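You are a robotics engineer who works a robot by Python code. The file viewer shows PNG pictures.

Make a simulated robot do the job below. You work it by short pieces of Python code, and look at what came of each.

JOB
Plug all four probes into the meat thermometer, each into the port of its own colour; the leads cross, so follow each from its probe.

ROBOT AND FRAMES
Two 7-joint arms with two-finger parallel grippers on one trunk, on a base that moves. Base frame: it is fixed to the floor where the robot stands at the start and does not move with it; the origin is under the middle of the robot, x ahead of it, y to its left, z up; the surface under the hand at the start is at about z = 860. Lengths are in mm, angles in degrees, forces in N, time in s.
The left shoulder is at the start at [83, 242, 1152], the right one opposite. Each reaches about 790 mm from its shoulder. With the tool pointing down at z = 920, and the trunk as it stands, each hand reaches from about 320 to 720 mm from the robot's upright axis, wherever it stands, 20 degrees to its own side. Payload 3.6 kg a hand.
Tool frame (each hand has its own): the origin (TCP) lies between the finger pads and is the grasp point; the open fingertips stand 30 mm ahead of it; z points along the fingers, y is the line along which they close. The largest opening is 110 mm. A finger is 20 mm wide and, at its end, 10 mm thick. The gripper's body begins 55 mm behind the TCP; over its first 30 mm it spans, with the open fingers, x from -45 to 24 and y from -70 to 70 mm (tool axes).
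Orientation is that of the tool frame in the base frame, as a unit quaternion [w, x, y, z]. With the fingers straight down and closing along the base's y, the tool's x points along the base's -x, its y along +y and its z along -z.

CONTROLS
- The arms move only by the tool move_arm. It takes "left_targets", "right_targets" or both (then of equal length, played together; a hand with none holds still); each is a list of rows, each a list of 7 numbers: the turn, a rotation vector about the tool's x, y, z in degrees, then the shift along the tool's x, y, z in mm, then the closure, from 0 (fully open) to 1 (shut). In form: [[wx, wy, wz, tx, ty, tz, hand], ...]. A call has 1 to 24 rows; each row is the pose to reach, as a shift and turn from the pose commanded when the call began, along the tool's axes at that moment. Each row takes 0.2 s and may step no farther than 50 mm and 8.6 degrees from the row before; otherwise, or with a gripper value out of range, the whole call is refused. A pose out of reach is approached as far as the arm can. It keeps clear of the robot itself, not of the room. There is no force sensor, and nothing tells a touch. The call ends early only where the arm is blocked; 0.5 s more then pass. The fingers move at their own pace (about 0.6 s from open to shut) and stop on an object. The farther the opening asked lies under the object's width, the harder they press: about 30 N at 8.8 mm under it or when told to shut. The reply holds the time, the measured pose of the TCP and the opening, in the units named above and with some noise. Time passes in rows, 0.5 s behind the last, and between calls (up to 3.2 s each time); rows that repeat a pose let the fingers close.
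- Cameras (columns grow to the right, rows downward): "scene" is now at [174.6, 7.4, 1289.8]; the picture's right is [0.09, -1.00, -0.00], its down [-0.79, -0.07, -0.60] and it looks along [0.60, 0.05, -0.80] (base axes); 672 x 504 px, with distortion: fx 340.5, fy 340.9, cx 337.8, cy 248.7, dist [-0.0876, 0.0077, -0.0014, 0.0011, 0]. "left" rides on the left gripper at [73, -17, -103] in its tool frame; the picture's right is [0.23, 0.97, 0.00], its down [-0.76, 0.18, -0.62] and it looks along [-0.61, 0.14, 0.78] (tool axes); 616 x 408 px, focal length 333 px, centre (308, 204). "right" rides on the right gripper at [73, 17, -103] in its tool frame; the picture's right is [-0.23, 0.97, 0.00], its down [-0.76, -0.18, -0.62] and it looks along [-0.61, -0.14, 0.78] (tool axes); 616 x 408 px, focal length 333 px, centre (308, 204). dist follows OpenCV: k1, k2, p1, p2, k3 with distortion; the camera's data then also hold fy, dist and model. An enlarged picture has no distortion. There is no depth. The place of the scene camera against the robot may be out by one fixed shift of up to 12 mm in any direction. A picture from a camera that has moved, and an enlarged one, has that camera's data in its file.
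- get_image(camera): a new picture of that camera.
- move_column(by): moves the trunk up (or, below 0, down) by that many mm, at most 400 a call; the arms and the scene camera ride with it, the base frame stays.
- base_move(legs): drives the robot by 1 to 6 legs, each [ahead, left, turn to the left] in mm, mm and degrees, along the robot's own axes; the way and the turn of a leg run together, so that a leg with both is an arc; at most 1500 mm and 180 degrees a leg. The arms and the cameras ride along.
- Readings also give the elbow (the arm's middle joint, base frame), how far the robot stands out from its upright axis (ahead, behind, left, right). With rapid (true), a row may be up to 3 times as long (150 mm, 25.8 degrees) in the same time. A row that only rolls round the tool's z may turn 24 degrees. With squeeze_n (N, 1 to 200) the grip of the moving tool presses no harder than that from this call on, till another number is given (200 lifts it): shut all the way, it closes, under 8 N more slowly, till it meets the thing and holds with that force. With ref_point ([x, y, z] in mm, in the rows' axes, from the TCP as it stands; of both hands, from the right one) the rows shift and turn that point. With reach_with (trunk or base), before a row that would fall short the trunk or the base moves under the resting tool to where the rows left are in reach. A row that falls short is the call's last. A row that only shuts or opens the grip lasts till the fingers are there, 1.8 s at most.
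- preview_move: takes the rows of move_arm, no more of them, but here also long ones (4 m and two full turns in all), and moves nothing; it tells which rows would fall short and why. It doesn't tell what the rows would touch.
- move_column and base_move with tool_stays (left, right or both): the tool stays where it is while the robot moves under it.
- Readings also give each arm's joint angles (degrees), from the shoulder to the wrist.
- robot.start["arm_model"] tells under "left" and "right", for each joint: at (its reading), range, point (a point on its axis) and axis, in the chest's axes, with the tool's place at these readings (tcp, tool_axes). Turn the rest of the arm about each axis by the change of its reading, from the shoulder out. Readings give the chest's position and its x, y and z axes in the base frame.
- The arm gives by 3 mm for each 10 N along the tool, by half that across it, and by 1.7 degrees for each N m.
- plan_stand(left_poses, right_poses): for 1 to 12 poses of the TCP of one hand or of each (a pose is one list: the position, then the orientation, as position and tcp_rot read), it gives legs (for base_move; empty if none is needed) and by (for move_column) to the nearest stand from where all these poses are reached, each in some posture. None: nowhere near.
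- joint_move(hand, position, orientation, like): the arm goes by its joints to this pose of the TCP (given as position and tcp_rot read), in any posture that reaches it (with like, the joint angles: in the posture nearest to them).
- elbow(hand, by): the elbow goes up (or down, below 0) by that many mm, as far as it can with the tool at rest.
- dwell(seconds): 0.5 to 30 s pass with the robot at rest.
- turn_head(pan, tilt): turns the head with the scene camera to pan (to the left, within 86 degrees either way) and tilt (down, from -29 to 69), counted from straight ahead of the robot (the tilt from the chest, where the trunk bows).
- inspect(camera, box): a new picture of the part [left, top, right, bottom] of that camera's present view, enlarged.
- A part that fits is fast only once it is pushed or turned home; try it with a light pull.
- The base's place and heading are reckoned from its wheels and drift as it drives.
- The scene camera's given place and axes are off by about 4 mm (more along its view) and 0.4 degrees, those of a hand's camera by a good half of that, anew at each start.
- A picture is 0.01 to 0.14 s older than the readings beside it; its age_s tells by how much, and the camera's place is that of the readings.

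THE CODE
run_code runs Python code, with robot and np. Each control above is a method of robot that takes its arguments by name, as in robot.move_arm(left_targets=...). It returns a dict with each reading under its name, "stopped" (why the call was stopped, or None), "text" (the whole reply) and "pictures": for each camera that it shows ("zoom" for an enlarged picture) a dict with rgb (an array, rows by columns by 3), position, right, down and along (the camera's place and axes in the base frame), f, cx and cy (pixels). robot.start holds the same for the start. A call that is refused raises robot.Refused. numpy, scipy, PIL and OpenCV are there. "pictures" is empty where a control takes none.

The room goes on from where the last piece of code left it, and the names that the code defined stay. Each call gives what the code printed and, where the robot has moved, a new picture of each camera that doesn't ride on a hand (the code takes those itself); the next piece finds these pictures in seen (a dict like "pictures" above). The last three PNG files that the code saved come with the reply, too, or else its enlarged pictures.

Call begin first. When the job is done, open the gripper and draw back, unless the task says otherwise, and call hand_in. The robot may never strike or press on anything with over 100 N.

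Request:
begin()

```text
The code runs in /workdir/runs/start0.
time: 0.0
left_position: [457.4, 137.1, 1182.0]
left_tcp_rot: [-0.001, -0.001, 1.0, 0.0]
left_gripper_width: 110.3
left_joint angles: [138.2, 31.7, -100.0, 96.4, 163.9, -119.9, 104.7]
left_elbow: [306.4, 382.1, 1323.1]
right_position: [406.0, -227.1, 1171.0]
right_tcp_rot: [0.0, 0.0, 1.0, 0.0]
right_gripper_width: 110.2
right_joint angles: [132.7, 50.7, -89.4, 112.0, -109.8, 133.6, -163.9]
right_elbow: [270.8, -466.4, 1273.1]
trunk travel left (down, up): [-269.0, 494.0]
robot x, y, heading: [-2.8, -0.9, -0.0]
stands out: [510.0, 270.0, 449.0, 528.0]
chest position: [64.3, 0.6, 1155.2]
chest axes: [[0.9842, 0.0, -0.1773], [0.0, 1.0, 0.0], [0.1773, 0.0, 0.9842]]
head pan, tilt: [5.2, 52.9]
at 0 s; pictures: scene
```

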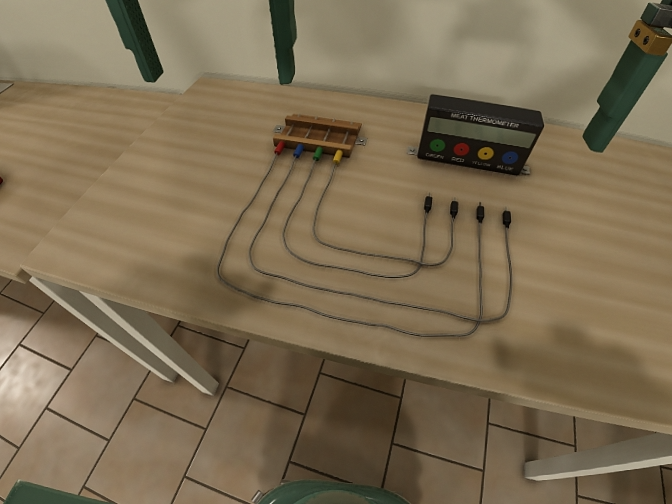

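```python
from PIL import Image
import json
print(robot.start.keys())
print(robot.start["arm_model"])
for k,v in robot.start["pictures"]["scene"].items():
    if k!='rgb': print(k,v)
r=robot.inspect(camera="scene", box=[400,80,560,240])
Image.fromarray(r["pictures"]["zoom"]["rgb"]).save("z1.png")
r=robot.inspect(camera="scene", box=[200,100,540,355])
Image.fromarray(r["pictures"]["zoom"]["rgb"]).save("z2.png")
r=robot.inspect(camera="scene", box=[390,190,530,350])
Image.fromarray(r["pictures"]["zoom"]["rgb"]).save("z3.png")
print(r["text"])
```

```text
dict_keys(['stopped', 'text', 'time', 'left_position', 'left_tcp_rot', 'left_gripper_width', 'left_joint angles', 'left_elbow', 'right_position', 'right_tcp_rot', 'right_gripper_width', 'right_joint angles', 'right_elbow', 'trunk travel left (down, up)', 'robot x, y, heading', 'stands out', 'chest position', 'chest axes', 'head pan, tilt', 'pictures', 'arm_model'])
{'left': {'at': [138.2, 31.73, -99.97, 96.36, 163.86, -119.88, 104.74], 'range': [[-66.0, 170.0], [-23.0, 147.0], [-147.0, 147.0], [2.0, 144.0], [-164.0, 164.0], [-164.0, 164.0], [-172.0, 172.0]], 'point': [[19.3, 173.7, 0.2], [19.3, 241.8, 0.2], [72.4, 291.0, 59.5], [209.9, 381.4, 206.0], [265.5, 311.9, 243.6], [345.5, 137.4, 282.6], [355.3, 137.4, 228.4]], 'axis': [[0.0, -1.0, 0.0], [-0.7459, 0.0, 0.6661], [-0.5666, -0.5259, -0.6344], [0.6739, 0.1473, -0.724], [-0.4085, 0.8908, -0.199], [-0.913, 0.2196, 0.3437], [-0.1773, 0.0, 0.9842]], 'slides': [False, False, False, False, False, False, False], 'tcp': [379.2, 137.4, 95.6], 'tool_axes': [[-0.9842, -0.0009, -0.1773], [-0.0009, 1.0, -0.0002], [0.1773, 0.0, -0.9842]]}, 'right': {'at': [132.74, 50.71, -89.37, 112.04, -109.83, 133.61, -163.87], 'range': [[-66.0, 170.0], [-23.0, 147.0], [-147.0, 147.0], [2.0, 144.0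], [-164.0, 164.0], [-164.0, 164.0], [-172.0, 172.0]], 'point': [[19.3, -173.6, 0.2], [19.3, -241.7, 0.2], [62.8, -314.1, 40.4], [180.7, -464.7, 149.9], [231.2, -397.8, 198.1], [298.8, -226.0, 263.3], [308.5, -226.0, 209.2]], 'axis': [[0.0, -1.0, 0.0], [0.6791, 0.0, -0.734], [0.4648, -0.774, 0.4301], [-0.6853, -0.0069, 0.7282], [0.3452, 0.8774, 0.3332], [-0.1483, 0.8316, -0.5351], [0.177, -0.0003, -0.9842]], 'slides': [False, False, False, False, False, False, False], 'tcp': [332.4, -226.0, 76.3], 'tool_axes': [[-0.9842, -0.0001, -0.177], [-0.0001, 1.0, -0.0003], [0.177, -0.0003, -0.9842]]}}
position [ 174.6    7.4 1289.8]
right [ 9.020e-02 -9.959e-01 -1.000e-04]
down [-0.7948 -0.0719 -0.6026]
along [ 0.6001  0.0544 -0.798 ]
f 340.5
cx 337.8
cy 248.7
fy 340.9
dist [-0.0876  0.0077 -0.0014  0.0011  0.    ]
model radial
age_s 0.094
3.06 times; it has an f, cx and cy of its own
at 0 s; pictures: z1.png, z2.png, z3.png
```

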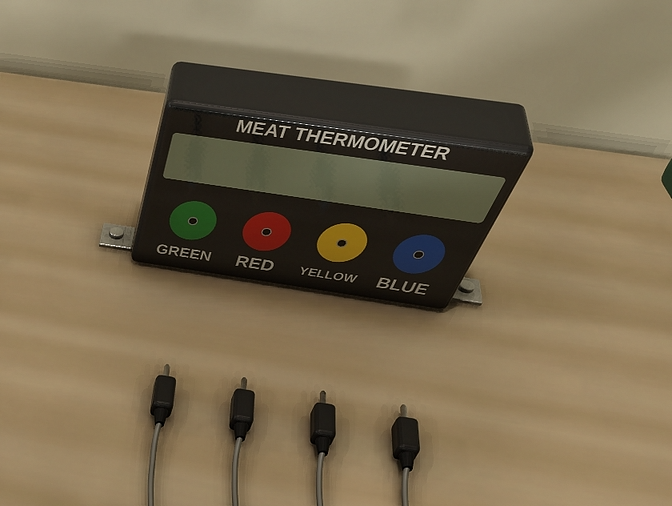

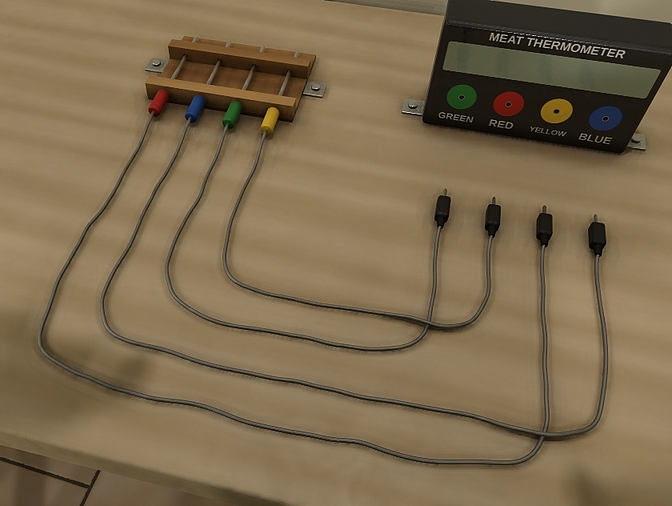

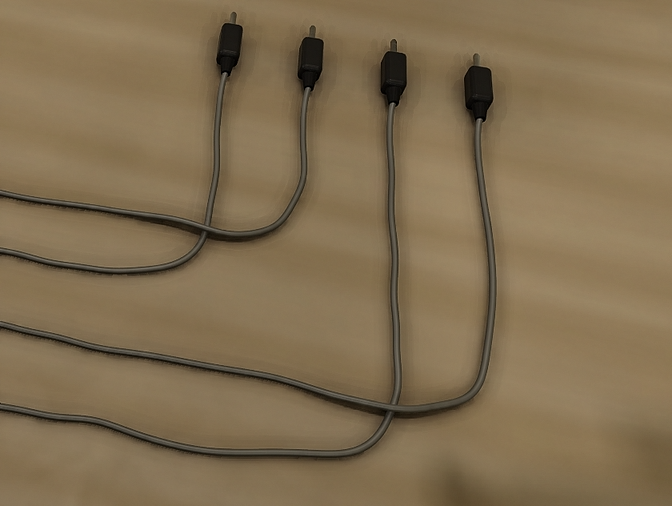

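```python
import cv2
from scipy.spatial.transform import Rotation as Rot
np.set_printoptions(precision=2,suppress=True)
def save(p,name): Image.fromarray(p["rgb"]).save(name)
def ray(p,u,v):
    x=(u-p['cx'])/p['f']; y=(v-p['cy'])/p.get('fy',p['f'])
    if p.get('dist') is not None and np.any(np.array(p['dist'])!=0):
        K=np.array([[p['f'],0,p['cx']],[0,p.get('fy',p['f']),p['cy']],[0,0,1]])
        x,y=cv2.undistortPoints(np.array([[[u,v]]],float),K,np.array(p['dist'],float))[0,0]
    d=np.array(p['right'])*x+np.array(p['down'])*y+np.array(p['along'])
    return np.array(p['position'],float),d/np.linalg.norm(d)
def onz(p,u,v,z):
    o,d=ray(p,u,v); return o+d*(z-o[2])/d[2]
def proj(p,X):
    X=np.array(X,float)-np.array(p['position'])
    c=np.array([X@np.array(p['right']),X@np.array(p['down']),X@np.array(p['along'])])
    K=np.array([[p['f'],0,p['cx']],[0,p.get('fy',p['f']),p['cy']],[0,0,1]])
    dist=np.array(p['dist'],float) if p.get('dist') is not None else np.zeros(5)
    return cv2.projectPoints(c.reshape(1,3),np.zeros(3),np.zeros(3),K,dist)[0].ravel()
def tri(obs):
    A=np.zeros((3,3));b=np.zeros(3)
    rs=[ray(*o) for o in obs]
    for o,d in rs:
        M=np.eye(3)-np.outer(d,d);A+=M;b+=M@o
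    X=np.linalg.solve(A,b)
    return X,[float(np.linalg.norm(np.cross(X-o,d))) for o,d in rs]
S0=robot.start["pictures"]["scene"]
for n,(u,v) in dict(p1=(428,204),p2=(454,209),p3=(480,213),p4=(507,218),bl=(418,158),br=(520,175),red=(280,148),yel=(338,157),edge=(400,375),edge2=(660,428)).items():
    print(n,onz(S0,u,v,862))
rl=robot.get_image(camera="left"); rr=robot.get_image(camera="right")
save(rl["pictures"]["left"],"l.png");save(rr["pictures"]["right"],"r.png")
print({k:v for k,v in rr["pictures"]["right"].items() if k!='rgb'})
print(rr["text"])
```

```text
p1 [ 608.6  -112.64  862.  ]
p2 [ 600.84 -157.57  862.  ]
p3 [ 595.7  -202.44  862.  ]
p4 [ 588.51 -248.54  862.  ]
bl [ 736.05 -102.24  862.  ]
br [ 706.58 -300.11  862.  ]
red [743.04 178.08 862.  ]
yel [723.66  56.8  862.  ]
edge [307.08 -58.27 862.  ]
edge2 [ 257.16 -380.36  862.  ]
{'position': array([ 331.9, -208.1, 1274.7]), 'right': array([0.23, 0.97, 0.  ]), 'down': array([ 0.76, -0.18,  0.62]), 'along': array([ 0.61, -0.14, -0.78]), 'f': 332.7, 'cx': 308.0, 'cy': 204.0, 'age_s': 0.083}
taken
at 0 s; pictures: l.png, r.png
```

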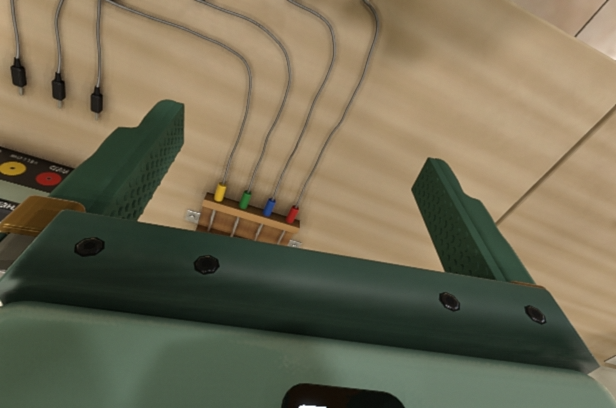

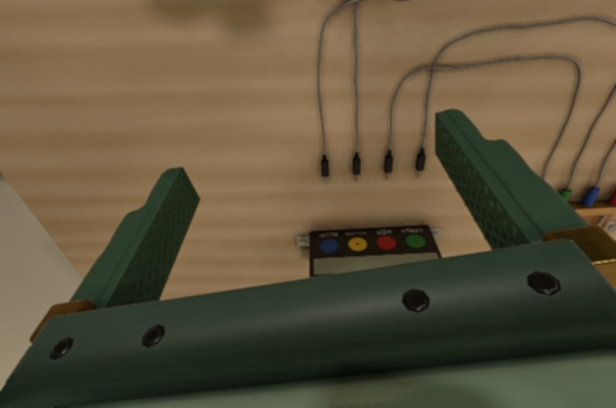

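```python
R0=rr["pictures"]["right"]
z=robot.inspect(camera="right", box=[285,140,455,280]); ZR=z["pictures"]["zoom"]; save(ZR,"zr.png")
z=robot.inspect(camera="scene", box=[400,80,560,240]); ZS=z["pictures"]["zoom"]; save(ZS,"zs.png")
print({k:v for k,v in ZR.items() if k!='rgb'},ZR['rgb'].shape)
print({k:v for k,v in ZS.items() if k!='rgb'},ZS['rgb'].shape)
```

```text
{'position': array([ 331.9, -208.1, 1274.7]), 'right': array([0.23, 0.97, 0.  ]), 'down': array([ 0.76, -0.18,  0.62]), 'along': array([ 0.61, -0.14, -0.78]), 'f': 969.7, 'cx': 127.3, 'cy': 186.5, 'age_s': 0.083} (408, 616, 3)
{'position': array([ 174.6,    7.4, 1289.8]), 'right': array([ 0.09, -1.  , -0.  ]), 'down': array([-0.79, -0.07, -0.6 ]), 'along': array([ 0.6 ,  0.05, -0.8 ]), 'f': 1013.4, 'cx': -107.7, 'cy': 531.4, 'age_s': 0.094} (506, 672, 3)
at 0 s; pictures: zr.png, zs.png
```

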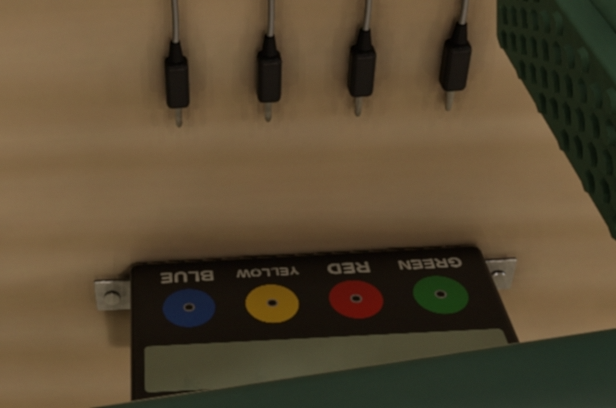

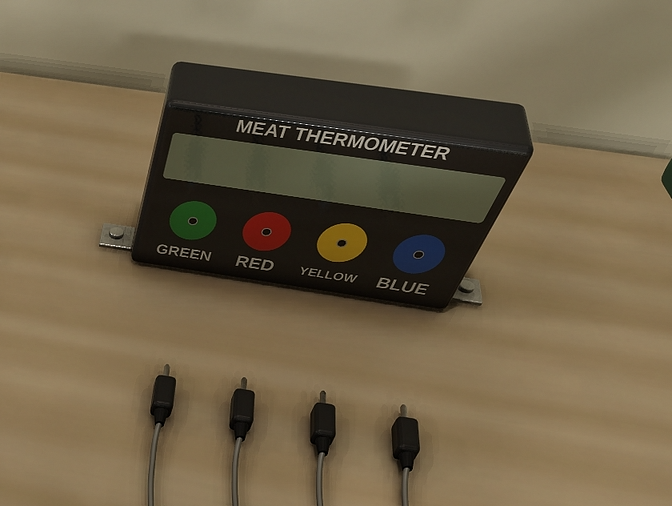

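```python
pairs=dict(G=((193,221),(440.5,294.5)),R=((266,232),(356,298.5)),Y=((342,243),(272,302.5)),B=((418,255),(189,307)),
 t1=((167,365),(448,109)),t2=((244,378),(358,115)),t3=((323,391),(268,120)),t4=((403,405),(179,126)),
 s1=((116,232),(499,273)),s2=((466,286),(112,297)),d1=((173,133),(511,372)),d2=((163,177),(505,330)),d3=((484,222),(146,347)))
for k,(a,b) in pairs.items(): print(k,*tri([(ZS,*a),(ZR,*b)]))
```

```text
G [ 725.48 -129.9   904.56] [2.688650979682167, 2.68865097968221]
R [ 719.07 -173.94  903.92] [2.613159758285532, 2.613159758285727]
Y [ 711.18 -218.22  904.63] [2.59598775555877, 2.595987755558714]
B [ 705.52 -262.57  903.34] [2.7906814178891306, 2.7906814178892967]
t1 [ 631.81 -114.54  869.38] [2.35841413379027, 2.358414133790314]
t2 [ 625.12 -158.83  869.27] [2.536051834423004, 2.5360518344229424]
t3 [ 618.07 -203.32  869.31] [2.3566744973187697, 2.356674497318709]
t4 [ 612.4  -248.09  867.79] [2.5065516122874243, 2.5065516122876854]
s1 [751.69 -89.36 872.7 ] [1.261988225684593, 1.2619882256848205]
s2 [ 722.21 -309.84  869.23] [2.483063923278321, 2.483063923278216]
d1 [ 735.87 -107.71  955.26] [1.2529335062224904, 1.2529335062224936]
d2 [ 726.56 -105.34  933.91] [3.0481496412123343, 3.0481496412123184]
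d3 [ 697.21 -285.1   934.58] [2.946441871267184, 2.946441871267087]
at 0 s; pictures: none, as the robot has not moved
```

```python
def q2R(q): return Rot.from_quat([q[1],q[2],q[3],q[0]]).as_matrix()
def R2q(R):
    q=Rot.from_matrix(R).as_quat(); return [q[3],q[0],q[1],q[2]]
def toolR(yaw,tilt,roll=0):
    R0=np.array([[-1,0,0],[0,1,0],[0,0,-1.]])
    return Rot.from_euler('z',yaw,degrees=True).as_matrix()@Rot.from_euler('x',roll,degrees=True).as_matrix()@Rot.from_euler('y',-tilt,degrees=True).as_matrix()@R0
print(toolR(-8.6,25))
st=dict(p=np.array(robot.start["right_position"],float),R=q2R(robot.start["right_tcp_rot"]),g=0.0,last=robot.start)
def rows_to(p,R=None,g=None,step=25,astep=6,hold=0):
    R=st['R'] if R is None else R; g=st['g'] if g is None else g
    p=np.array(p,float)
    rv=Rot.from_matrix(st['R'].T@R).as_rotvec(degrees=True); t=st['R'].T@(p-st['p'])
    n=max(1,int(np.ceil(np.linalg.norm(t)/step)),int(np.ceil(np.linalg.norm(rv)/astep)))
    rows=[[*(rv*i/n),*(t*i/n),g] for i in range(1,n+1)]
    rows+= [rows[-1]]*hold
    return [[float(x) for x in r] for r in rows],p,R,g
def go(p,R=None,g=None,step=25,astep=6,hold=1,quiet=False,**kw):
    rows,p,R,g=rows_to(p,R,g,step,astep,hold)
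    assert len(rows)<=24,len(rows)
    r=robot.move_arm(right_targets=rows,**kw)
    st.update(p=p,R=R,g=g,last=r)
    pm=np.array(r["right_position"]);Rm=q2R(r["right_tcp_rot"])
    if not quiet or r["stopped"]: print("at",pm,"err",pm-p,"rot err",Rot.from_matrix(Rm@R.T).as_rotvec(degrees=True),"w",r["right_gripper_width"],"stopped",r["stopped"])
    if r["stopped"]:
        print(r["text"]); raise RuntimeError("stopped")
    return r
def cam(name=None,c="right"):
    p=robot.get_image(camera=c)["pictures"][c]
    if name: save(p,name)
    return p
def zoom(box,name=None,c="right"):
    p=robot.inspect(camera=c,box=[int(b) for b in box])["pictures"]["zoom"]
    if name: save(p,name)
    return p
rows,*_=rows_to([560,-185,1000],toolR(-8.6,25))
print(robot.preview_move(right_targets=rows)["text"])
rows,*_=rows_to([690,-125,925],toolR(-8.6,25),step=400,astep=90)
print(robot.preview_move(right_targets=rows)["text"])
rows,*_=rows_to([590,-110,890],toolR(-8.6,25),step=400,astep=90)
print(robot.preview_move(right_targets=rows)["text"])
```

```text
[[-0.9   0.15  0.42]
 [ 0.14  0.99 -0.06]
 [-0.42  0.   -0.91]]
every row is in reach
every row is in reach
every row is in reach
at 0 s; pictures: scene
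```

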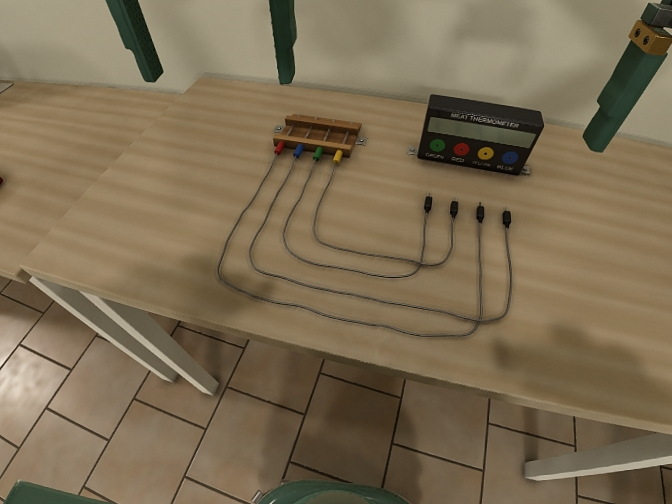

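```python
RT=toolR(-8.6,25)
r=go([570,-185,985],RT,hold=2)
print(r["text"])
A=cam("a.png")
r=go([640,-195,945],RT,hold=2)
B=cam("b.png")
```

```text
at [ 570.8 -183.4  983.3] err [ 0.8  1.6 -1.7] rot err [ 0.1  -0.15  0.16] w 110.2 stopped None
time: 2.8
left_position: [457.3, 137.0, 1181.9]
left_tcp_rot: [-0.001, -0.001, 1.0, 0.0]
left_gripper_width: 110.3
left_joint angles: [138.2, 31.7, -100.0, 96.3, 163.9, -119.9, 104.7]
left_elbow: [310.4, 379.7, 1321.8]
right_position: [570.8, -183.4, 983.3]
right_tcp_rot: [0.217, 0.072, 0.973, -0.015]
right_gripper_width: 110.2
right_joint angles: [104.7, 39.8, -95.0, 104.7, -140.6, 96.2, -133.1]
right_elbow: [342.3, -419.6, 1172.1]
right joints allow a turn about the tool's z of: [320.0, -50.0]
trunk travel left (down, up): [-269.0, 494.0]
robot x, y, heading: [-2.8, -0.9, -0.0]
stands out: [600.0, 270.0, 449.0, 484.0]
chest position: [64.1, 0.7, 1155.3]
chest axes: [[0.9842, 0.0, -0.1771], [0.0, 1.0, 0.0], [0.1771, 0.0, 0.9842]]
head pan, tilt: [5.2, 52.9]
at [ 637.3 -192.8  946.1] err [-2.7  2.2  1.1] rot err [0.14 0.09 0.06] w 110.2 stopped None
at 4 s; pictures: scene, a.png, b.png
```

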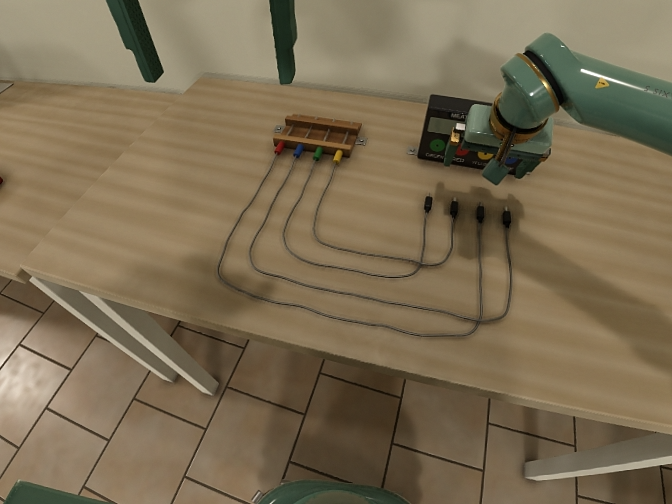

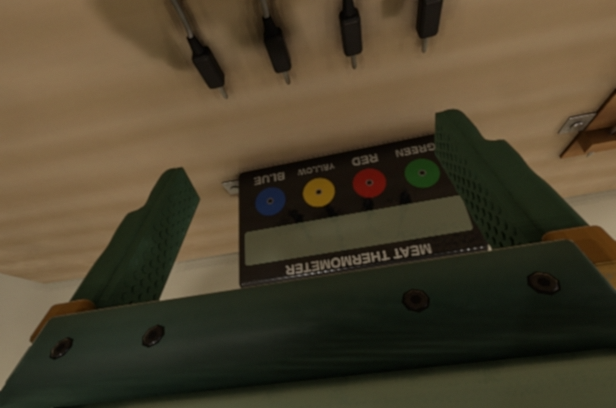

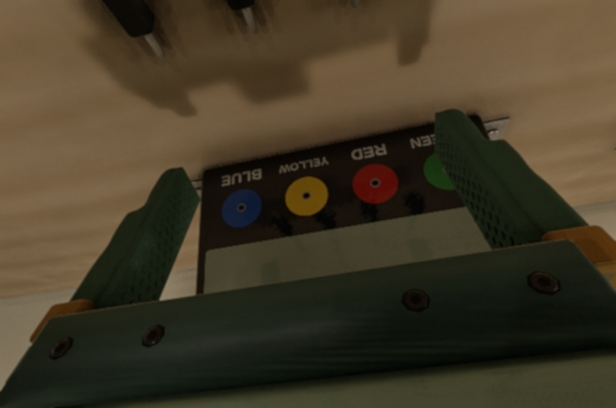

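```python
for i in range(3):
    r=robot.dwell(seconds=0.5); print(r["right_position"],r["right_tcp_rot"],r["time"])
print(st['p'],R2q(st['R']))
B=cam("b.png"); print({k:v for k,v in B.items() if k!='rgb'})
ZB=zoom([200,110,480,295],"zb.png")
print(repr(B['right']),B['right'].tolist())
```

```text
[637.4, -192.9, 946.0] [0.217, 0.073, 0.973, -0.015] 4.7
[637.4, -193.0, 946.0] [0.217, 0.073, 0.973, -0.015] 5.2
[637.4, -193.0, 946.0] [0.217, 0.073, 0.973, -0.015] 5.7
[ 640. -195.  945.] [np.float64(0.21583036532499159), np.float64(0.07320143161947995), np.float64(0.973547864219928), np.float64(-0.016228366687860842)]
{'position': array([ 530.9, -160.1, 1008.8]), 'right': array([0.35, 0.93, 0.1 ]), 'down': array([ 0.4 , -0.24,  0.89]), 'along': array([ 0.85, -0.27, -0.45]), 'f': 332.7, 'cx': 308.0, 'cy': 204.0, 'age_s': 0.088}
array([0.35, 0.93, 0.1 ]) [0.3499, 0.9318, 0.0971]
at 6 s; pictures: scene, b.png, zb.png
```

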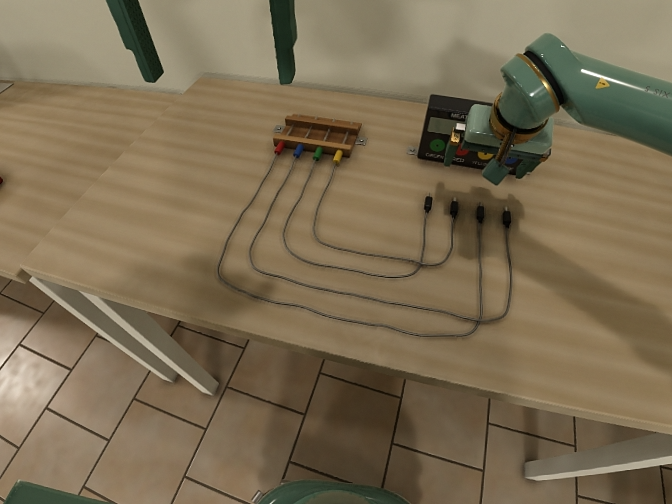

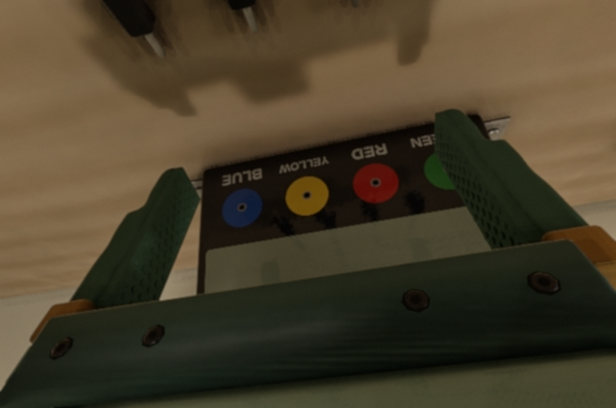

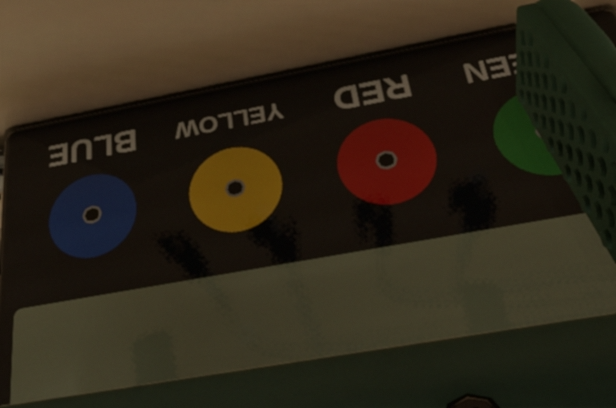

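```python
from scipy import ndimage as ndi
ports=dict(G=np.array([725.5,-129.9,904.5]),R=np.array([719,-174,904.]),Y=np.array([711.5,-218,904.]),B=np.array([705.5,-262.6,903.5]))
def colmask(rgb,k):
    h=cv2.cvtColor(rgb,cv2.COLOR_RGB2HSV).astype(int);H,S,V=h[...,0],h[...,1],h[...,2]
    if k=='G': return (H>40)&(H<80)&(S>130)&(V>35)
    if k=='R': return ((H<8)|(H>172))&(S>160)&(V>55)
    if k=='Y': return (H>14)&(H<32)&(S>175)&(V>70)
    if k=='B': return (H>98)&(H<125)&(S>90)&(V>35)
def find_port(P,k,X=None):
    X=ports[k] if X is None else X
    u,v=proj(P,X)
    if not(25<u<590 and 25<v<380): return None
    d=np.linalg.norm(X-P['position']); s=max(36,333*26/d)
    Z=zoom([max(0,u-1.5*s),max(0,v-s),min(616,u+1.5*s),min(408,v+s)])
    m=colmask(Z['rgb'],k); m=ndi.binary_opening(m,iterations=1)
    lab,n=ndi.label(m)
    if n==0: return None
    i=1+np.argmax(ndi.sum(m,lab,range(1,n+1))); m=lab==i
    f=ndi.binary_fill_holes(m); hole=f&~m
    lab,n=ndi.label(hole)
    if n==0: return None
    i=1+np.argmax(ndi.sum(hole,lab,range(1,n+1))); hole=lab==i
    if hole.sum()<0.01*f.sum(): return None
    g=Z['rgb'].astype(float).max(2)
    h2=ndi.binary_dilation(hole,iterations=1)
    ring=np.percentile(g[h2],75); lo=np.percentile(g[h2],5)
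    dk=h2&(g<(ring+lo)/2)
    lab,n=ndi.label(dk); i=1+np.argmax(ndi.sum(dk,lab,range(1,n+1))); dk=lab==i
    cy,cx=ndi.center_of_mass(dk); fy,fx=ndi.center_of_mass(f)
    return dict(Z=Z,uv=(cx,cy),disc=(fx,fy),area=f.sum(),harea=dk.sum(),mask=f)
obs=[]
def collect(tag):
    r=robot.dwell(seconds=0.5); P=cam()
    for k in ports:
        o=find_port(P,k)
        if o is None: print(tag,k,None); continue
        o.update(k=k,tag=tag,p=np.array(r["right_position"]),R=q2R(r["right_tcp_rot"])); obs.append(o)
        Z=o['Z'];d=np.linalg.norm(ports[k]-Z['position'])
        print(tag,k,np.array(o['uv']),np.array(o['disc']),"pred",proj(Z,ports[k]),"dia",2*np.sqrt(o['area']/np.pi)*d/Z['f'],2*np.sqrt(o['harea']/np.pi)*d/Z['f'])
    return P
collect(0)
go([640,-140,935],RT,hold=2); P1=collect(1)
go([610,-250,940],toolR(8,25),hold=2); P2=collect(2)
go([620,-140,950],toolR(-30,20),hold=2); P3=collect(3)
save(P1,'p1.png');save(P2,'p2.png');save(P3,'p3.png')
```

```text
0 G None
0 R [310.55 218.75] [311.56 222.52] pred [309.65 206.55] dia 27.140331630111916 4.292246665406739
0 Y [311.72 220.22] [312.99 223.83] pred [310.87 205.8 ] dia 25.97886090907656 4.1385857061289
0 B [311.88 221.48] [313.39 225.23] pred [311.38 206.76] dia 26.224868737615825 4.100460551458013
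at [ 639.6 -138.1  934.5] err [-0.4  1.9 -0.5] rot err [ 0.12 -0.15  0.05] w 110.2 stopped None
1 G [311.28 204.93] [313.07 208.34] pred [309.61 205.18] dia 26.894011714636797 4.173068848310783
1 R [315.64 206.97] [317.01 210.41] pred [312.36 205.26] dia 26.32551426241286 4.150651517051226
1 Y [318.33 208.61] [319.92 212.03] pred [311.57 205.39] dia 26.591783802404606 4.226097890833086
1 B None
at [ 606.2 -249.6  941.5] err [-3.8  0.4  1.5] rot err [ 0.02 -0.01 -0.13] w 110.2 stopped None
2 G None
2 R [311.55 212.74] [309.91 216.11] pred [308.14 209.53] dia 27.218308867109652 4.290256770384964
2 Y [313.66 213.42] [312.13 217.02] pred [310.36 207.7 ] dia 26.38576843915494 4.182155730840015
2 B [319.55 211.9 ] [318.43 215.47] pred [311.35 205.82] dia 26.47158543423542 4.13249374250342
at [ 618.  -137.8  949.8] err [-2.   2.2 -0.2] rot err [-0.28 -0.22 -0.19] w 110.2 stopped None
3 G [328.27 216.27] [333.37 219.18] pred [310.87 207.95] dia 28.25970294307849 4.383375509642133
3 R [324.69 217.85] [328.5  220.71] pred [309.69 207.37] dia 25.900042623833635 4.070305396131888
3 Y [324.58 219.18] [327.79 221.78] pred [309.26 207.71] dia 24.59916358027021 3.89384770648227
3 B [320.63 216.66] [323.67 219.02] pred [309.28 205.48] dia 24.065921952667956 3.6764685616431083
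at 13 s; pictures: scene, p1.png, p2.png, p3.png
```

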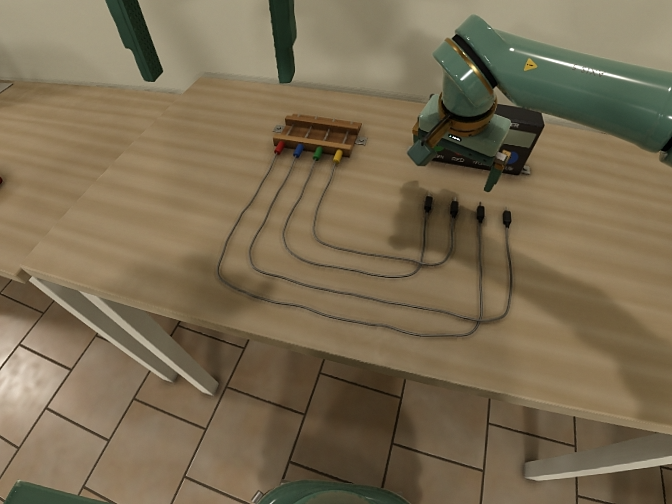

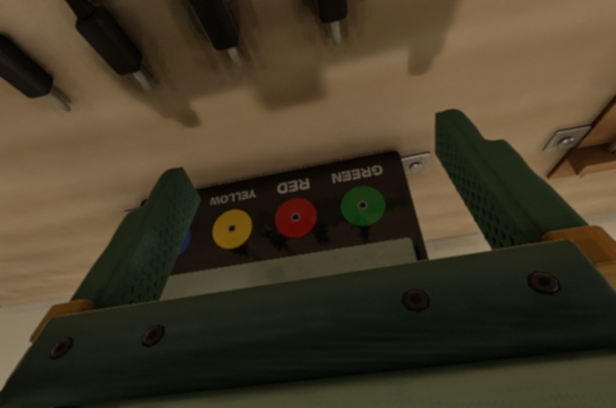

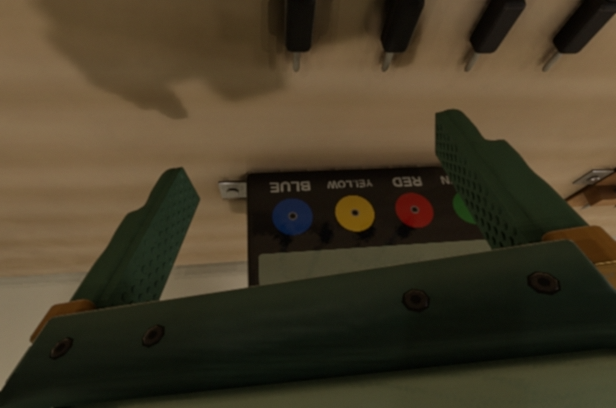

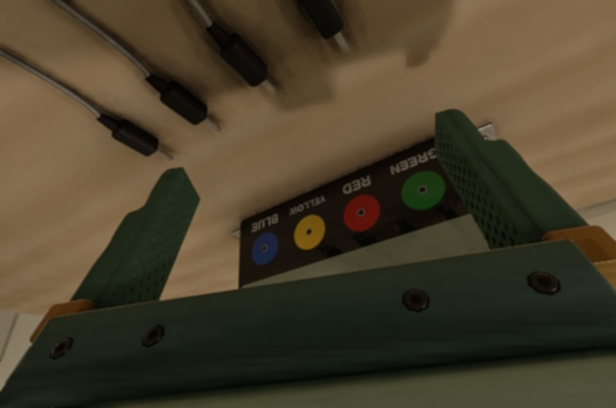

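```python
go([640,-200,1030],toolR(-8.6,5),hold=2); P4=collect(4)
go([530,-175,950],toolR(-8.6,20),hold=2); P5=collect(5)
go([650,-245,925],toolR(-8.6,35),hold=2); P6=collect(6)
go([665,-170,925],toolR(-8.6,20),hold=2); P7=collect(7)
save(P5,'p5.png');save(P6,'p6.png');save(P7,'p7.png')
```

```text
at [ 638.3 -197.7 1030. ] err [-1.7  2.3  0. ] rot err [0.26 0.04 0.11] w 110.2 stopped None
4 G [313.55 227.36] [290.97 232.72] pred [313.65 205.39] dia 20.42840169111276 3.5866862085625666
4 R [313.16 229.11] [314.27 233.11] pred [311.21 207.83] dia 22.43326436280101 3.4681548953912915
4 Y [315.86 233.45] [316.63 237.38] pred [311.59 209.27] dia 21.61321167888043 3.4014417597877986
4 B [314.76 229.61] [315.46 233.44] pred [308.76 209.52] dia 21.342242108663402 3.237217126834788
at [ 529.1 -172.6  950.7] err [-0.9  2.4  0.7] rot err [ 0.26  0.11 -0.09] w 110.2 stopped None
5 G [311.38 215.52] [311.77 216.21] pred [308.58 208.23] dia 29.062136098130736 4.5358947137939705
5 R [312.66 215.12] [312.95 215.52] pred [309.38 206.3 ] dia 27.77345828488031 4.402287622592519
5 Y [313.83 218.55] [314.15 218.82] pred [309.97 208.77] dia 27.02340638940316 4.311504459238583
5 B [314.   214.66] [314.58 214.45] pred [309.14 204.95] dia 26.77251244250236 4.185456365152518
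at [ 649.5 -245.2  924.9] err [-0.5 -0.2 -0.1] rot err [0.05 0.09 0.07] w 110.2 stopped None
6 G [334.12 209.25] [334.76 213.02] pred [340.95 208.26] dia 36.15269565188619 5.714220636120104
6 R None
6 Y [306.1  212.28] [306.93 215.08] pred [311.32 206.56] dia 28.297849038906964 4.505057477776527
6 B [307.16 213.89] [308.43 216.59] pred [310.21 207.18] dia 26.996287776667533 4.234642192840975
at [ 663.4 -170.2  926. ] err [-1.6 -0.2  1. ] rot err [0.12 0.01 0.  ] w 110.2 stopped None
7 G [314.34 219.28] [316.52 224.2 ] pred [311.79 207.55] dia 27.736395167044282 4.312080603751615
7 R [315.67 218.63] [317.2  223.14] pred [311.24 205.04] dia 26.031650471334313 4.1033831882657275
7 Y [318.29 221.37] [319.85 225.79] pred [311.2 204.7] dia 25.73410272694832 4.0953548716357675
7 B None
at 21 s; pictures: scene, p5.png, p6.png, p7.png
```

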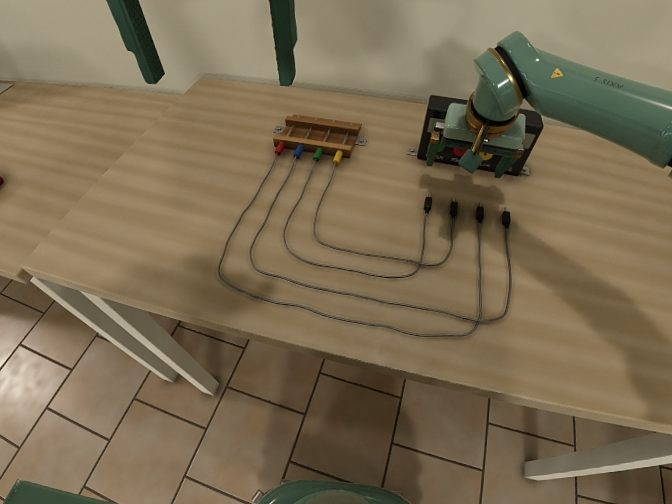

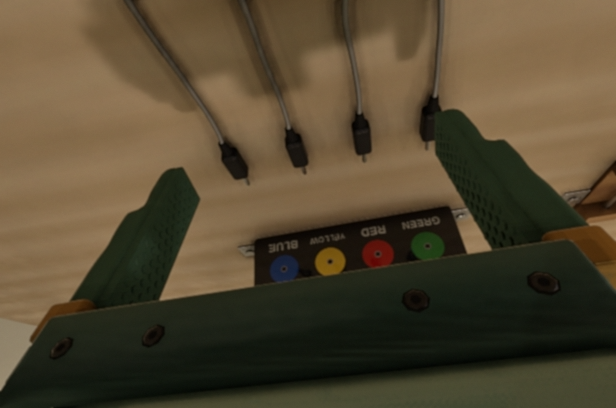

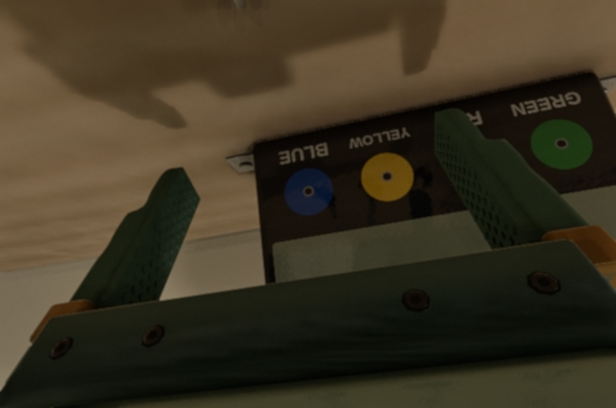

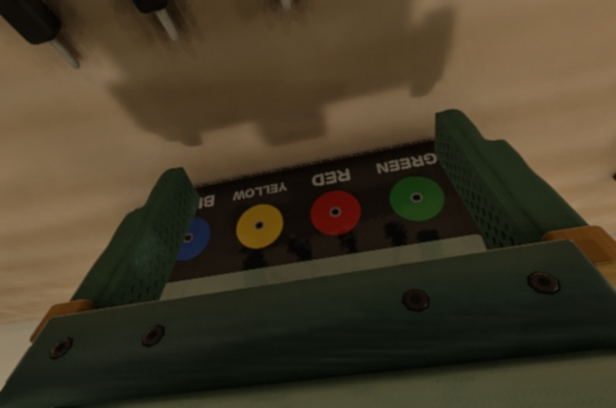

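```python
from scipy.optimize import least_squares
def camR(P): return np.array([P['right'],P['down'],P['along']],float).T
def corr(P,c):
    Q=dict(P); Rc=camR(P)
    Q['position']=np.array(P['position'])+Rc@c[3:6]
    R2=Rc@Rot.from_rotvec(c[:3],degrees=True).as_matrix()
    Q['right'],Q['down'],Q['along']=R2.T
    return Q
def pj(P,X):
    c=camR(P).T@(np.array(X)-P['position']); return np.array([P['cx']+P['f']*c[0]/c[2],P['cy']+P['f']*c[1]/c[2]]),c[2]
keys=list(ports)
def res(x):
    c=x[:6];out=[]
    for o in obs:
        X=x[6+3*keys.index(o['k']):][:3]; Q=corr(o['Z'],c); uv,d=pj(Q,X)
        out+=list((uv-o['uv'])*d/Q['f']/0.15)
    out+=list(c[:3]/0.3)+list(c[3:]/2.5)
    return np.array(out)
x0=np.r_[np.zeros(6),np.concatenate([ports[k] for k in keys])]
s=least_squares(res,x0); C=s.x[:6]; print(C); PX=s.x[6:].reshape(4,3); print(PX)
print(np.sqrt(np.diag(np.linalg.inv(s.jac.T@s.jac))))
for o,e in zip(obs,s.fun[:-6].reshape(-1,2)*0.15): print(o['tag'],o['k'],e)
d=np.diff(PX,axis=0);print(np.linalg.norm(d,axis=1),np.degrees(np.arctan2(d[:,0],-d[:,1])))
```

```text
[ 0.02 -0.19  0.06 -3.14 -4.45  3.3 ]
[[ 728.16 -133.26  897.97]
 [ 720.37 -177.52  898.49]
 [ 713.25 -221.86  898.57]
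 [ 705.63 -265.94  898.99]]
[0.05 0.04 0.05 0.4  0.46 0.33 0.26 0.35 0.42 0.24 0.36 0.4  0.25 0.36
 0.39 0.26 0.36 0.38]
0 R [ 0.17 -0.49]
0 Y [ 0.26 -0.48]
0 B [ 0.32 -0.43]
1 G [0.38 0.57]
1 R [0.2  0.75]
1 Y [-0.01  0.84]
2 R [-0.47  0.17]
2 Y [-0.79  0.17]
2 B [-0.9   0.24]
3 G [-0.59  0.3 ]
3 R [-0.38  0.3 ]
3 Y [-0.14  0.27]
3 B [-0.12  0.33]
4 G [0.38 0.37]
4 R [ 0.41 -0.03]
4 Y [ 0.28 -0.08]
4 B [ 0.15 -0.37]
5 G [ 0.04 -0.47]
5 R [ 0.17 -0.27]
5 Y [ 0.08 -0.19]
5 B [0.05 0.01]
6 G [ 0.07 -0.26]
6 Y [ 0.45 -0.06]
6 B [0.5 0.1]
7 G [-0.21 -0.36]
7 R [-0.12 -0.42]
7 Y [-0.17 -0.51]
[44.94 44.92 44.73] [-9.98 -9.13 -9.81]
at 21 s; pictures: none, as the robot has not moved
```

```python
cp=lambda P: corr(P,C)
# display corner next to BLUE, port side; and the thermometer's edge
print(tri([(cp(B),205.5,251),(cp(P2),259,254),(cp(P6),273,243),(cp(A),245,233)]))
print(tri([(cp(B),203,170),(cp(P2),247,174),(cp(P6),254,144),(cp(A),239,173),(cp(P5),255,239)]))
yaw=-9.6; n=np.array([np.cos(np.radians(yaw)),np.sin(np.radians(yaw)),0]); lat=np.array([-n[1],n[0],0])
def onplane(P,u,v,X0,nn):
    o,d=ray(P,u,v); return o+d*((X0-o)@nn)/(d@nn)
for uv in [(240,288),(245,233),(245,265),(239,173)]:
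    print(onplane(cp(A),*uv,PX[0],n))
for uv in [(168,102),(533,145),(133,260),(445,310),(193,221),(418,255)]:
    print(onplane(ZS,*uv,PX[0],n))
for nm,ob in dict(t1=[(A,424,52),(P1,338,43),(P2,545,70),(P3,348,51),(P5,426,149)],t2=[(A,354,68),(P1,239,66),(P2,467,71),(P3,274,94),(P5,364,161)],t3=[(A,288,83),(P1,148,88),(P2,385,71),(P3,219,130),(P5,305,173)],t4=[(A,226,97),(P1,70,109),(P2,296,71),(P3,173,158),(P5,248,184)]).items():
    print(nm,tri([(cp(P),u,v) for P,u,v in ob]))
# nominal fingertips in the picture
r=robot.dwell(seconds=0.5);P=cam()
p=np.array(r["right_position"]);R=q2R(r["right_tcp_rot"])
for t in [(10,55,30),(-10,55,30),(10,65,30),(10,-55,30),(-10,-55,30),(10,-65,30)]:
    print(t,pj(P,p+R@np.array(t))[0],pj(cp(P),p+R@np.array(t))[0])
Z1=zoom([400,95,520,175],'f1.png');Z2=zoom([120,150,240,230],'f2.png')
```

```text
(array([ 699.54, -288.78,  926.56]), [0.7731271905811874, 1.008853562136541, 0.9778680159445404, 1.160944712112051])
(array([ 701.93, -295.92,  861.9 ]), [0.5152624563220413, 0.3694976312482994, 0.5259425254665792, 0.7313021656265282, 0.794999427111928])
[ 700.86 -294.69  974.1 ]
[ 701.65 -290.02  926.79]
[ 701.6  -290.31  955.55]
[ 700.75 -295.35  863.6 ]
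[ 733.65 -100.8   974.23]
[ 701.14 -293.01  978.16]
[ 733.5  -101.71  863.35]
[ 700.8  -295.07  863.69]
[ 728.38 -132.    899.46]
[ 705.9  -264.88  899.97]
t1 (array([ 632.71, -117.99,  864.53]), [1.2548736677522443, 0.6560485895743076, 0.590546879050008, 1.166943670168357, 0.6921228416454727])
t2 (array([ 624.06, -162.51,  865.75]), [1.324858809406448, 0.8919921355353101, 1.2299168984127415, 1.4156810114213128, 0.21254360769236233])
t3 (array([ 617.04, -206.26,  866.  ]), [1.2386913420812558, 1.0801499326736979, 1.2140495122246304, 0.9157483791543799, 0.17177636123254697])
t4 (array([ 611.38, -250.67,  864.4 ]), [1.1579963583310366, 0.9975680437780297, 1.3837212855020375, 1.162614870491874, 0.7542946439988569])
(10, 55, 30) [431.78 103.22] [443.78 111.57]
(-10, 55, 30) [431.87 145.08] [443.02 153.72]
(10, 65, 30) [456.78  97.84] [469.58 106.1 ]
(10, -55, 30) [187.42 155.73] [192.95 164.78]
(-10, -55, 30) [205.38 189.79] [210.95 198.81]
(10, -65, 30) [167.65 159.98] [172.77 169.06]
at 22 s; pictures: scene, f1.png, f2.png
```

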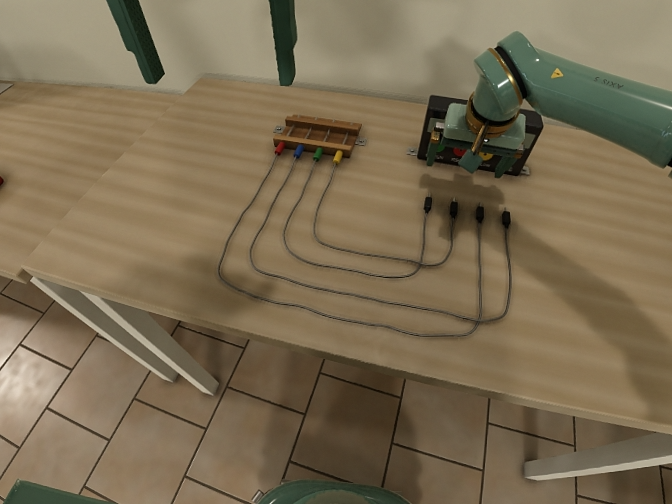

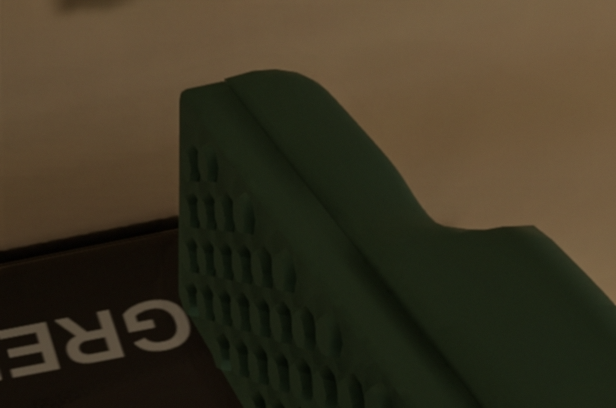

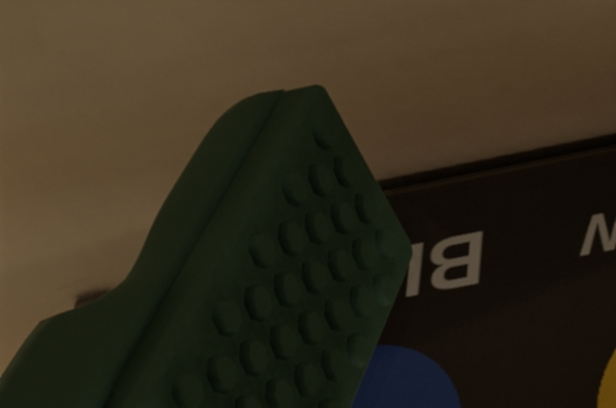

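```python
Pf=P; pf=p; Rf=R
fobs=[(Z1,(10,55.1,30),(180,90)),(Z1,(-10,55.1,30),(181,305)),(Z2,(10,-55.1,30),(323,84)),(Z2,(-10,-55.1,30),(412,250))]
tags=sorted(set(o['tag'] for o in obs))
def res(x):
    c=x[:6];out=[];dv=x[18:].reshape(-1,6)
    for o in obs:
        X=x[6+3*keys.index(o['k']):][:3]; Q=corr(o['Z'],c+dv[tags.index(o['tag'])]); uv,d=pj(Q,X)
        out+=list((uv-o['uv'])*d/Q['f']/0.1)
    for Z,t,uv0 in fobs:
        Q=corr(Z,c);uv,d=pj(Q,pf+Rf@np.array(t)); out+=list((uv-uv0)*d/Q['f']/0.5)
    out+=list(c[:3]/0.3)+list(c[3:]/2.5)+list((dv/np.array([.1,.1,.1,.7,.7,.7])).ravel())
    return np.array(out)
x0=np.r_[np.zeros(6),PX.ravel(),np.zeros(6*len(tags))]
s=least_squares(res,x0); C=s.x[:6]; print(C); PX=s.x[6:18].reshape(4,3); print(PX); print(s.x[18:].reshape(-1,6)); print(s.fun[2*len(obs):2*len(obs)+8]*.5)
d=np.diff(PX,axis=0);print(np.linalg.norm(d,axis=1),np.degrees(np.arctan2(d[:,0],-d[:,1])))
RT=toolR(-9.6,20)
go([600,-230,945],RT,hold=0)
r=go([578,-247,925],RT,g=0.6,hold=3)
H=cam('h.png')
uv,_=pj(cp(H),[592,-247,866]); ZH=zoom([uv[0]-75,uv[1]-50,uv[0]+75,uv[1]+50],'zh.png')
```

```text
[-0.   -0.04  0.02  0.64 -5.01  4.19]
[[ 728.6  -129.25  898.43]
 [ 721.74 -173.43  898.41]
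 [ 714.8  -217.6   898.44]
 [ 707.81 -261.77  898.48]]
[[ 0.03  0.03 -0.01  0.28 -0.42  0.55]
 [-0.05 -0.   -0.02  0.1   0.54 -0.67]
 [-0.05 -0.05  0.02 -0.76  0.53 -0.24]
 [ 0.01 -0.02 -0.04 -0.38 -0.27  0.55]
 [-0.    0.02  0.04  0.23  0.06 -0.23]
 [-0.   -0.01 -0.05 -0.   -0.04  0.11]
 [ 0.01  0.04  0.01  0.63 -0.2  -0.06]
 [ 0.03 -0.    0.06 -0.05 -0.27 -0.08]]
[-0.13 -0.11 -0.28 -0.05 -0.12 -0.39  0.53  0.38]
[44.71 44.71 44.72] [-8.83 -8.94 -8.99]
at [ 600.1 -229.3  946.4] err [0.1 0.7 1.4] rot err [0.06 0.13 0.06] w 110.2 stopped None
at [ 577.  -245.6  926.4] err [-1.   1.4  1.4] rot err [-0.04  0.25  0.04] w 44.1 stopped None
at 24 s; pictures: scene, h.png, zh.png
```

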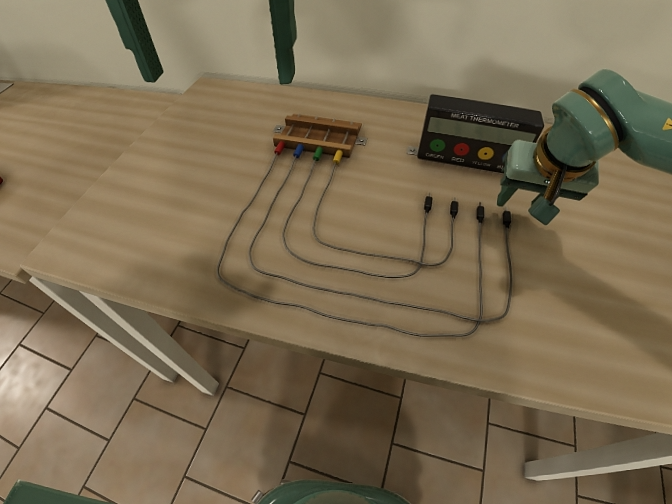

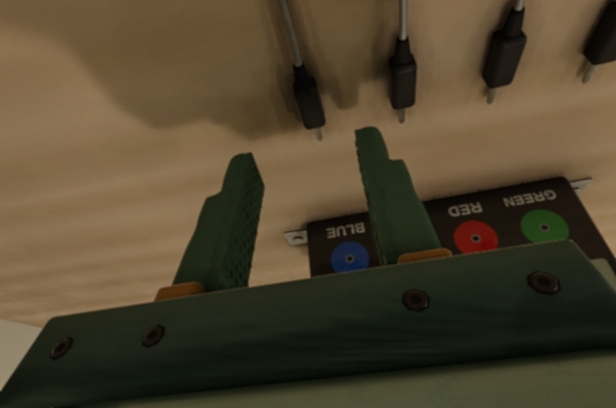

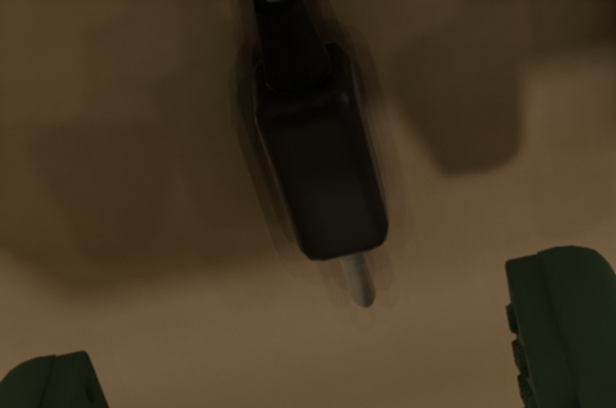

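```python
yaw=-8.9; n=np.array([np.cos(np.radians(yaw)),np.sin(np.radians(yaw)),0]); lat=np.array([-n[1],n[0],0]); up=np.array([0,0,1.])
ports={k:PX[i] for i,k in enumerate(keys)}
sl=dict(p=np.array(r["left_position"],float),R=q2R(r["left_tcp_rot"]),g=0.0)
def rowsL(p,R=None,g=None,step=30,astep=7,hold=0):
    R=sl['R'] if R is None else R; g=sl['g'] if g is None else g
    p=np.array(p,float)
    rv=Rot.from_matrix(sl['R'].T@R).as_rotvec(degrees=True); t=sl['R'].T@(p-sl['p'])
    nn=max(1,int(np.ceil(np.linalg.norm(t)/step)),int(np.ceil(np.linalg.norm(rv)/astep)))
    rows=[[*(rv*i/nn),*(t*i/nn),g] for i in range(1,nn+1)]
    rows+= [rows[-1]]*hold
    return [[float(x) for x in r] for r in rows],p,R,g
def goL(p,R=None,g=None,step=30,astep=7,hold=1):
    rows,p,R,g=rowsL(p,R,g,step,astep,hold)
    r=robot.move_arm(left_targets=rows); sl.update(p=p,R=R,g=g)
    pm=np.array(r["left_position"]);Rm=q2R(r["left_tcp_rot"])
    print("L at",pm,"err",pm-p,"rot err",Rot.from_matrix(Rm@R.T).as_rotvec(degrees=True),"stopped",r["stopped"],r["left_joint angles"],r["left_elbow"])
    if r["stopped"]: print(r["text"]); raise RuntimeError
    return r
for y in (-80,-95):
    rows,*_=rowsL([640,-10,945],toolR(y,38))
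    print(len(rows),robot.preview_move(left_targets=rows)["text"])
```

```text
13 every row is in reach
15 every row is in reach
at 24 s; pictures: scene
```

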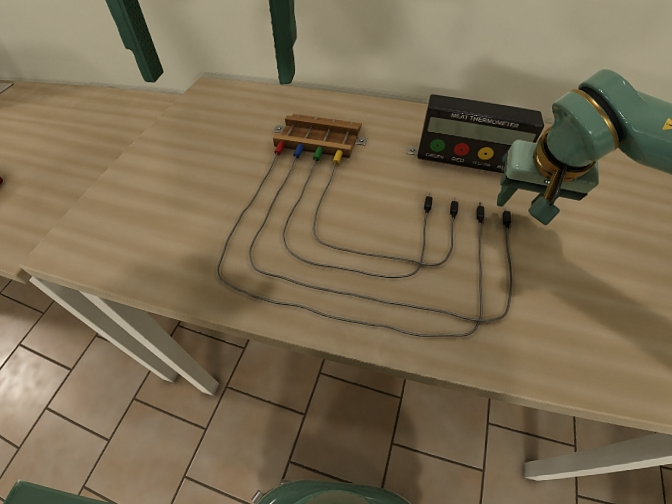

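```python
goL([600,20,1060],toolR(-92,35))
r=goL([635,-15,945],toolR(-92,35),hold=3)
L=cam('l.png','left')
uv,_=pj(L,[595,-247,866]); print(uv); ZL=zoom([uv[0]-54,uv[1]-36,uv[0]+54,uv[1]+36],'zl.png','left')
```

```text
L at [ 599.    21.9 1062.5] err [-1.   1.9  2.5] rot err [-0.16 -0.24 -0.13] stopped None [91.5, 15.6, -59.3, 66.4, 127.8, -104.8, -10.4] [388.3, 301.9, 1119.8]
L at [630.  -15.  946.3] err [-5.   0.   1.3] rot err [-0.15 -0.09 -0.18] stopped None [82.9, 4.6, -58.7, 47.8, 114.6, -94.5, -28.6] [385.1, 243.8, 1074.0]
[253.1  181.38]
at 30 s; pictures: scene, l.png, zl.png
```

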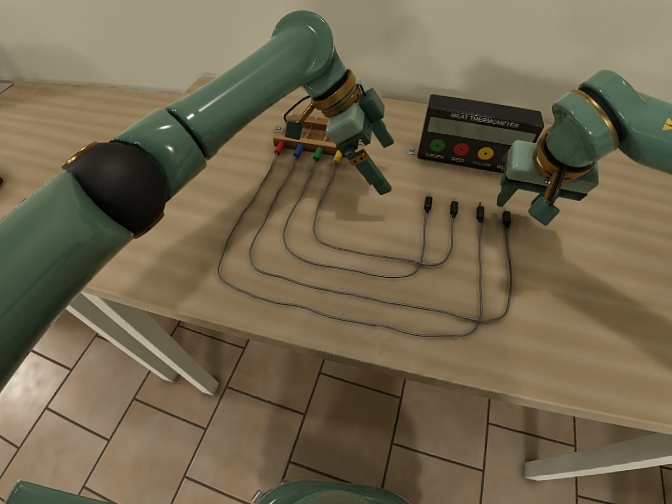

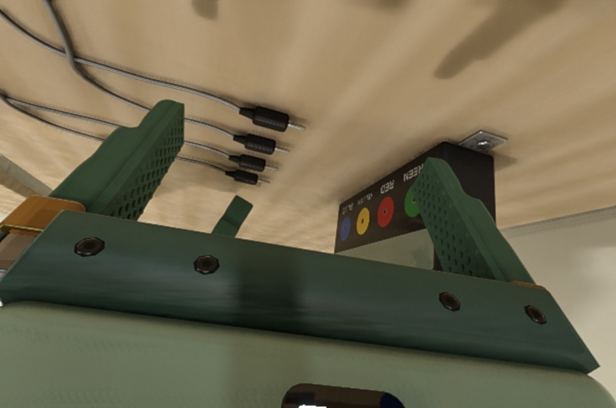

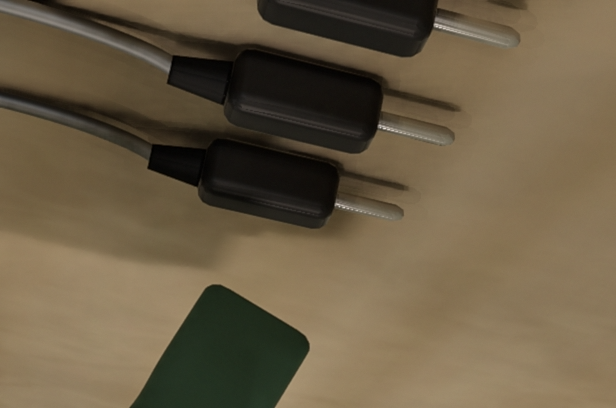

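```python
r=goL([645,-15,945],toolR(-87,37),hold=4)
L=cam('l.png','left')
def zat(P,X,w,name=None,c='right'):
    uv,_=pj(P,X); return zoom([uv[0]-w,uv[1]-w*2/3,uv[0]+w,uv[1]+w*2/3],name,c)
ZLp=zat(L,(ports['G']+ports['R'])/2*0.7+0.3*ports['B'],54,'zlp.png','left')
ZL=zat(L,[595,-180,866],66,'zl.png','left')
for k in ports: print(k,pj(ZLp,ports[k])[0])
```

```text
L at [642.6 -15.4 946.3] err [-2.4 -0.4  1.3] rot err [-0.02 -0.2  -0.28] stopped None [82.5, 4.8, -58.1, 47.5, 112.3, -90.4, -27.1] [386.1, 243.5, 1071.3]
G [506.91 130.97]
R [343.43 193.55]
Y [217.85 241.58]
B [118.43 279.56]
at 31 s; pictures: scene, l.png, zlp.png, zl.png
```

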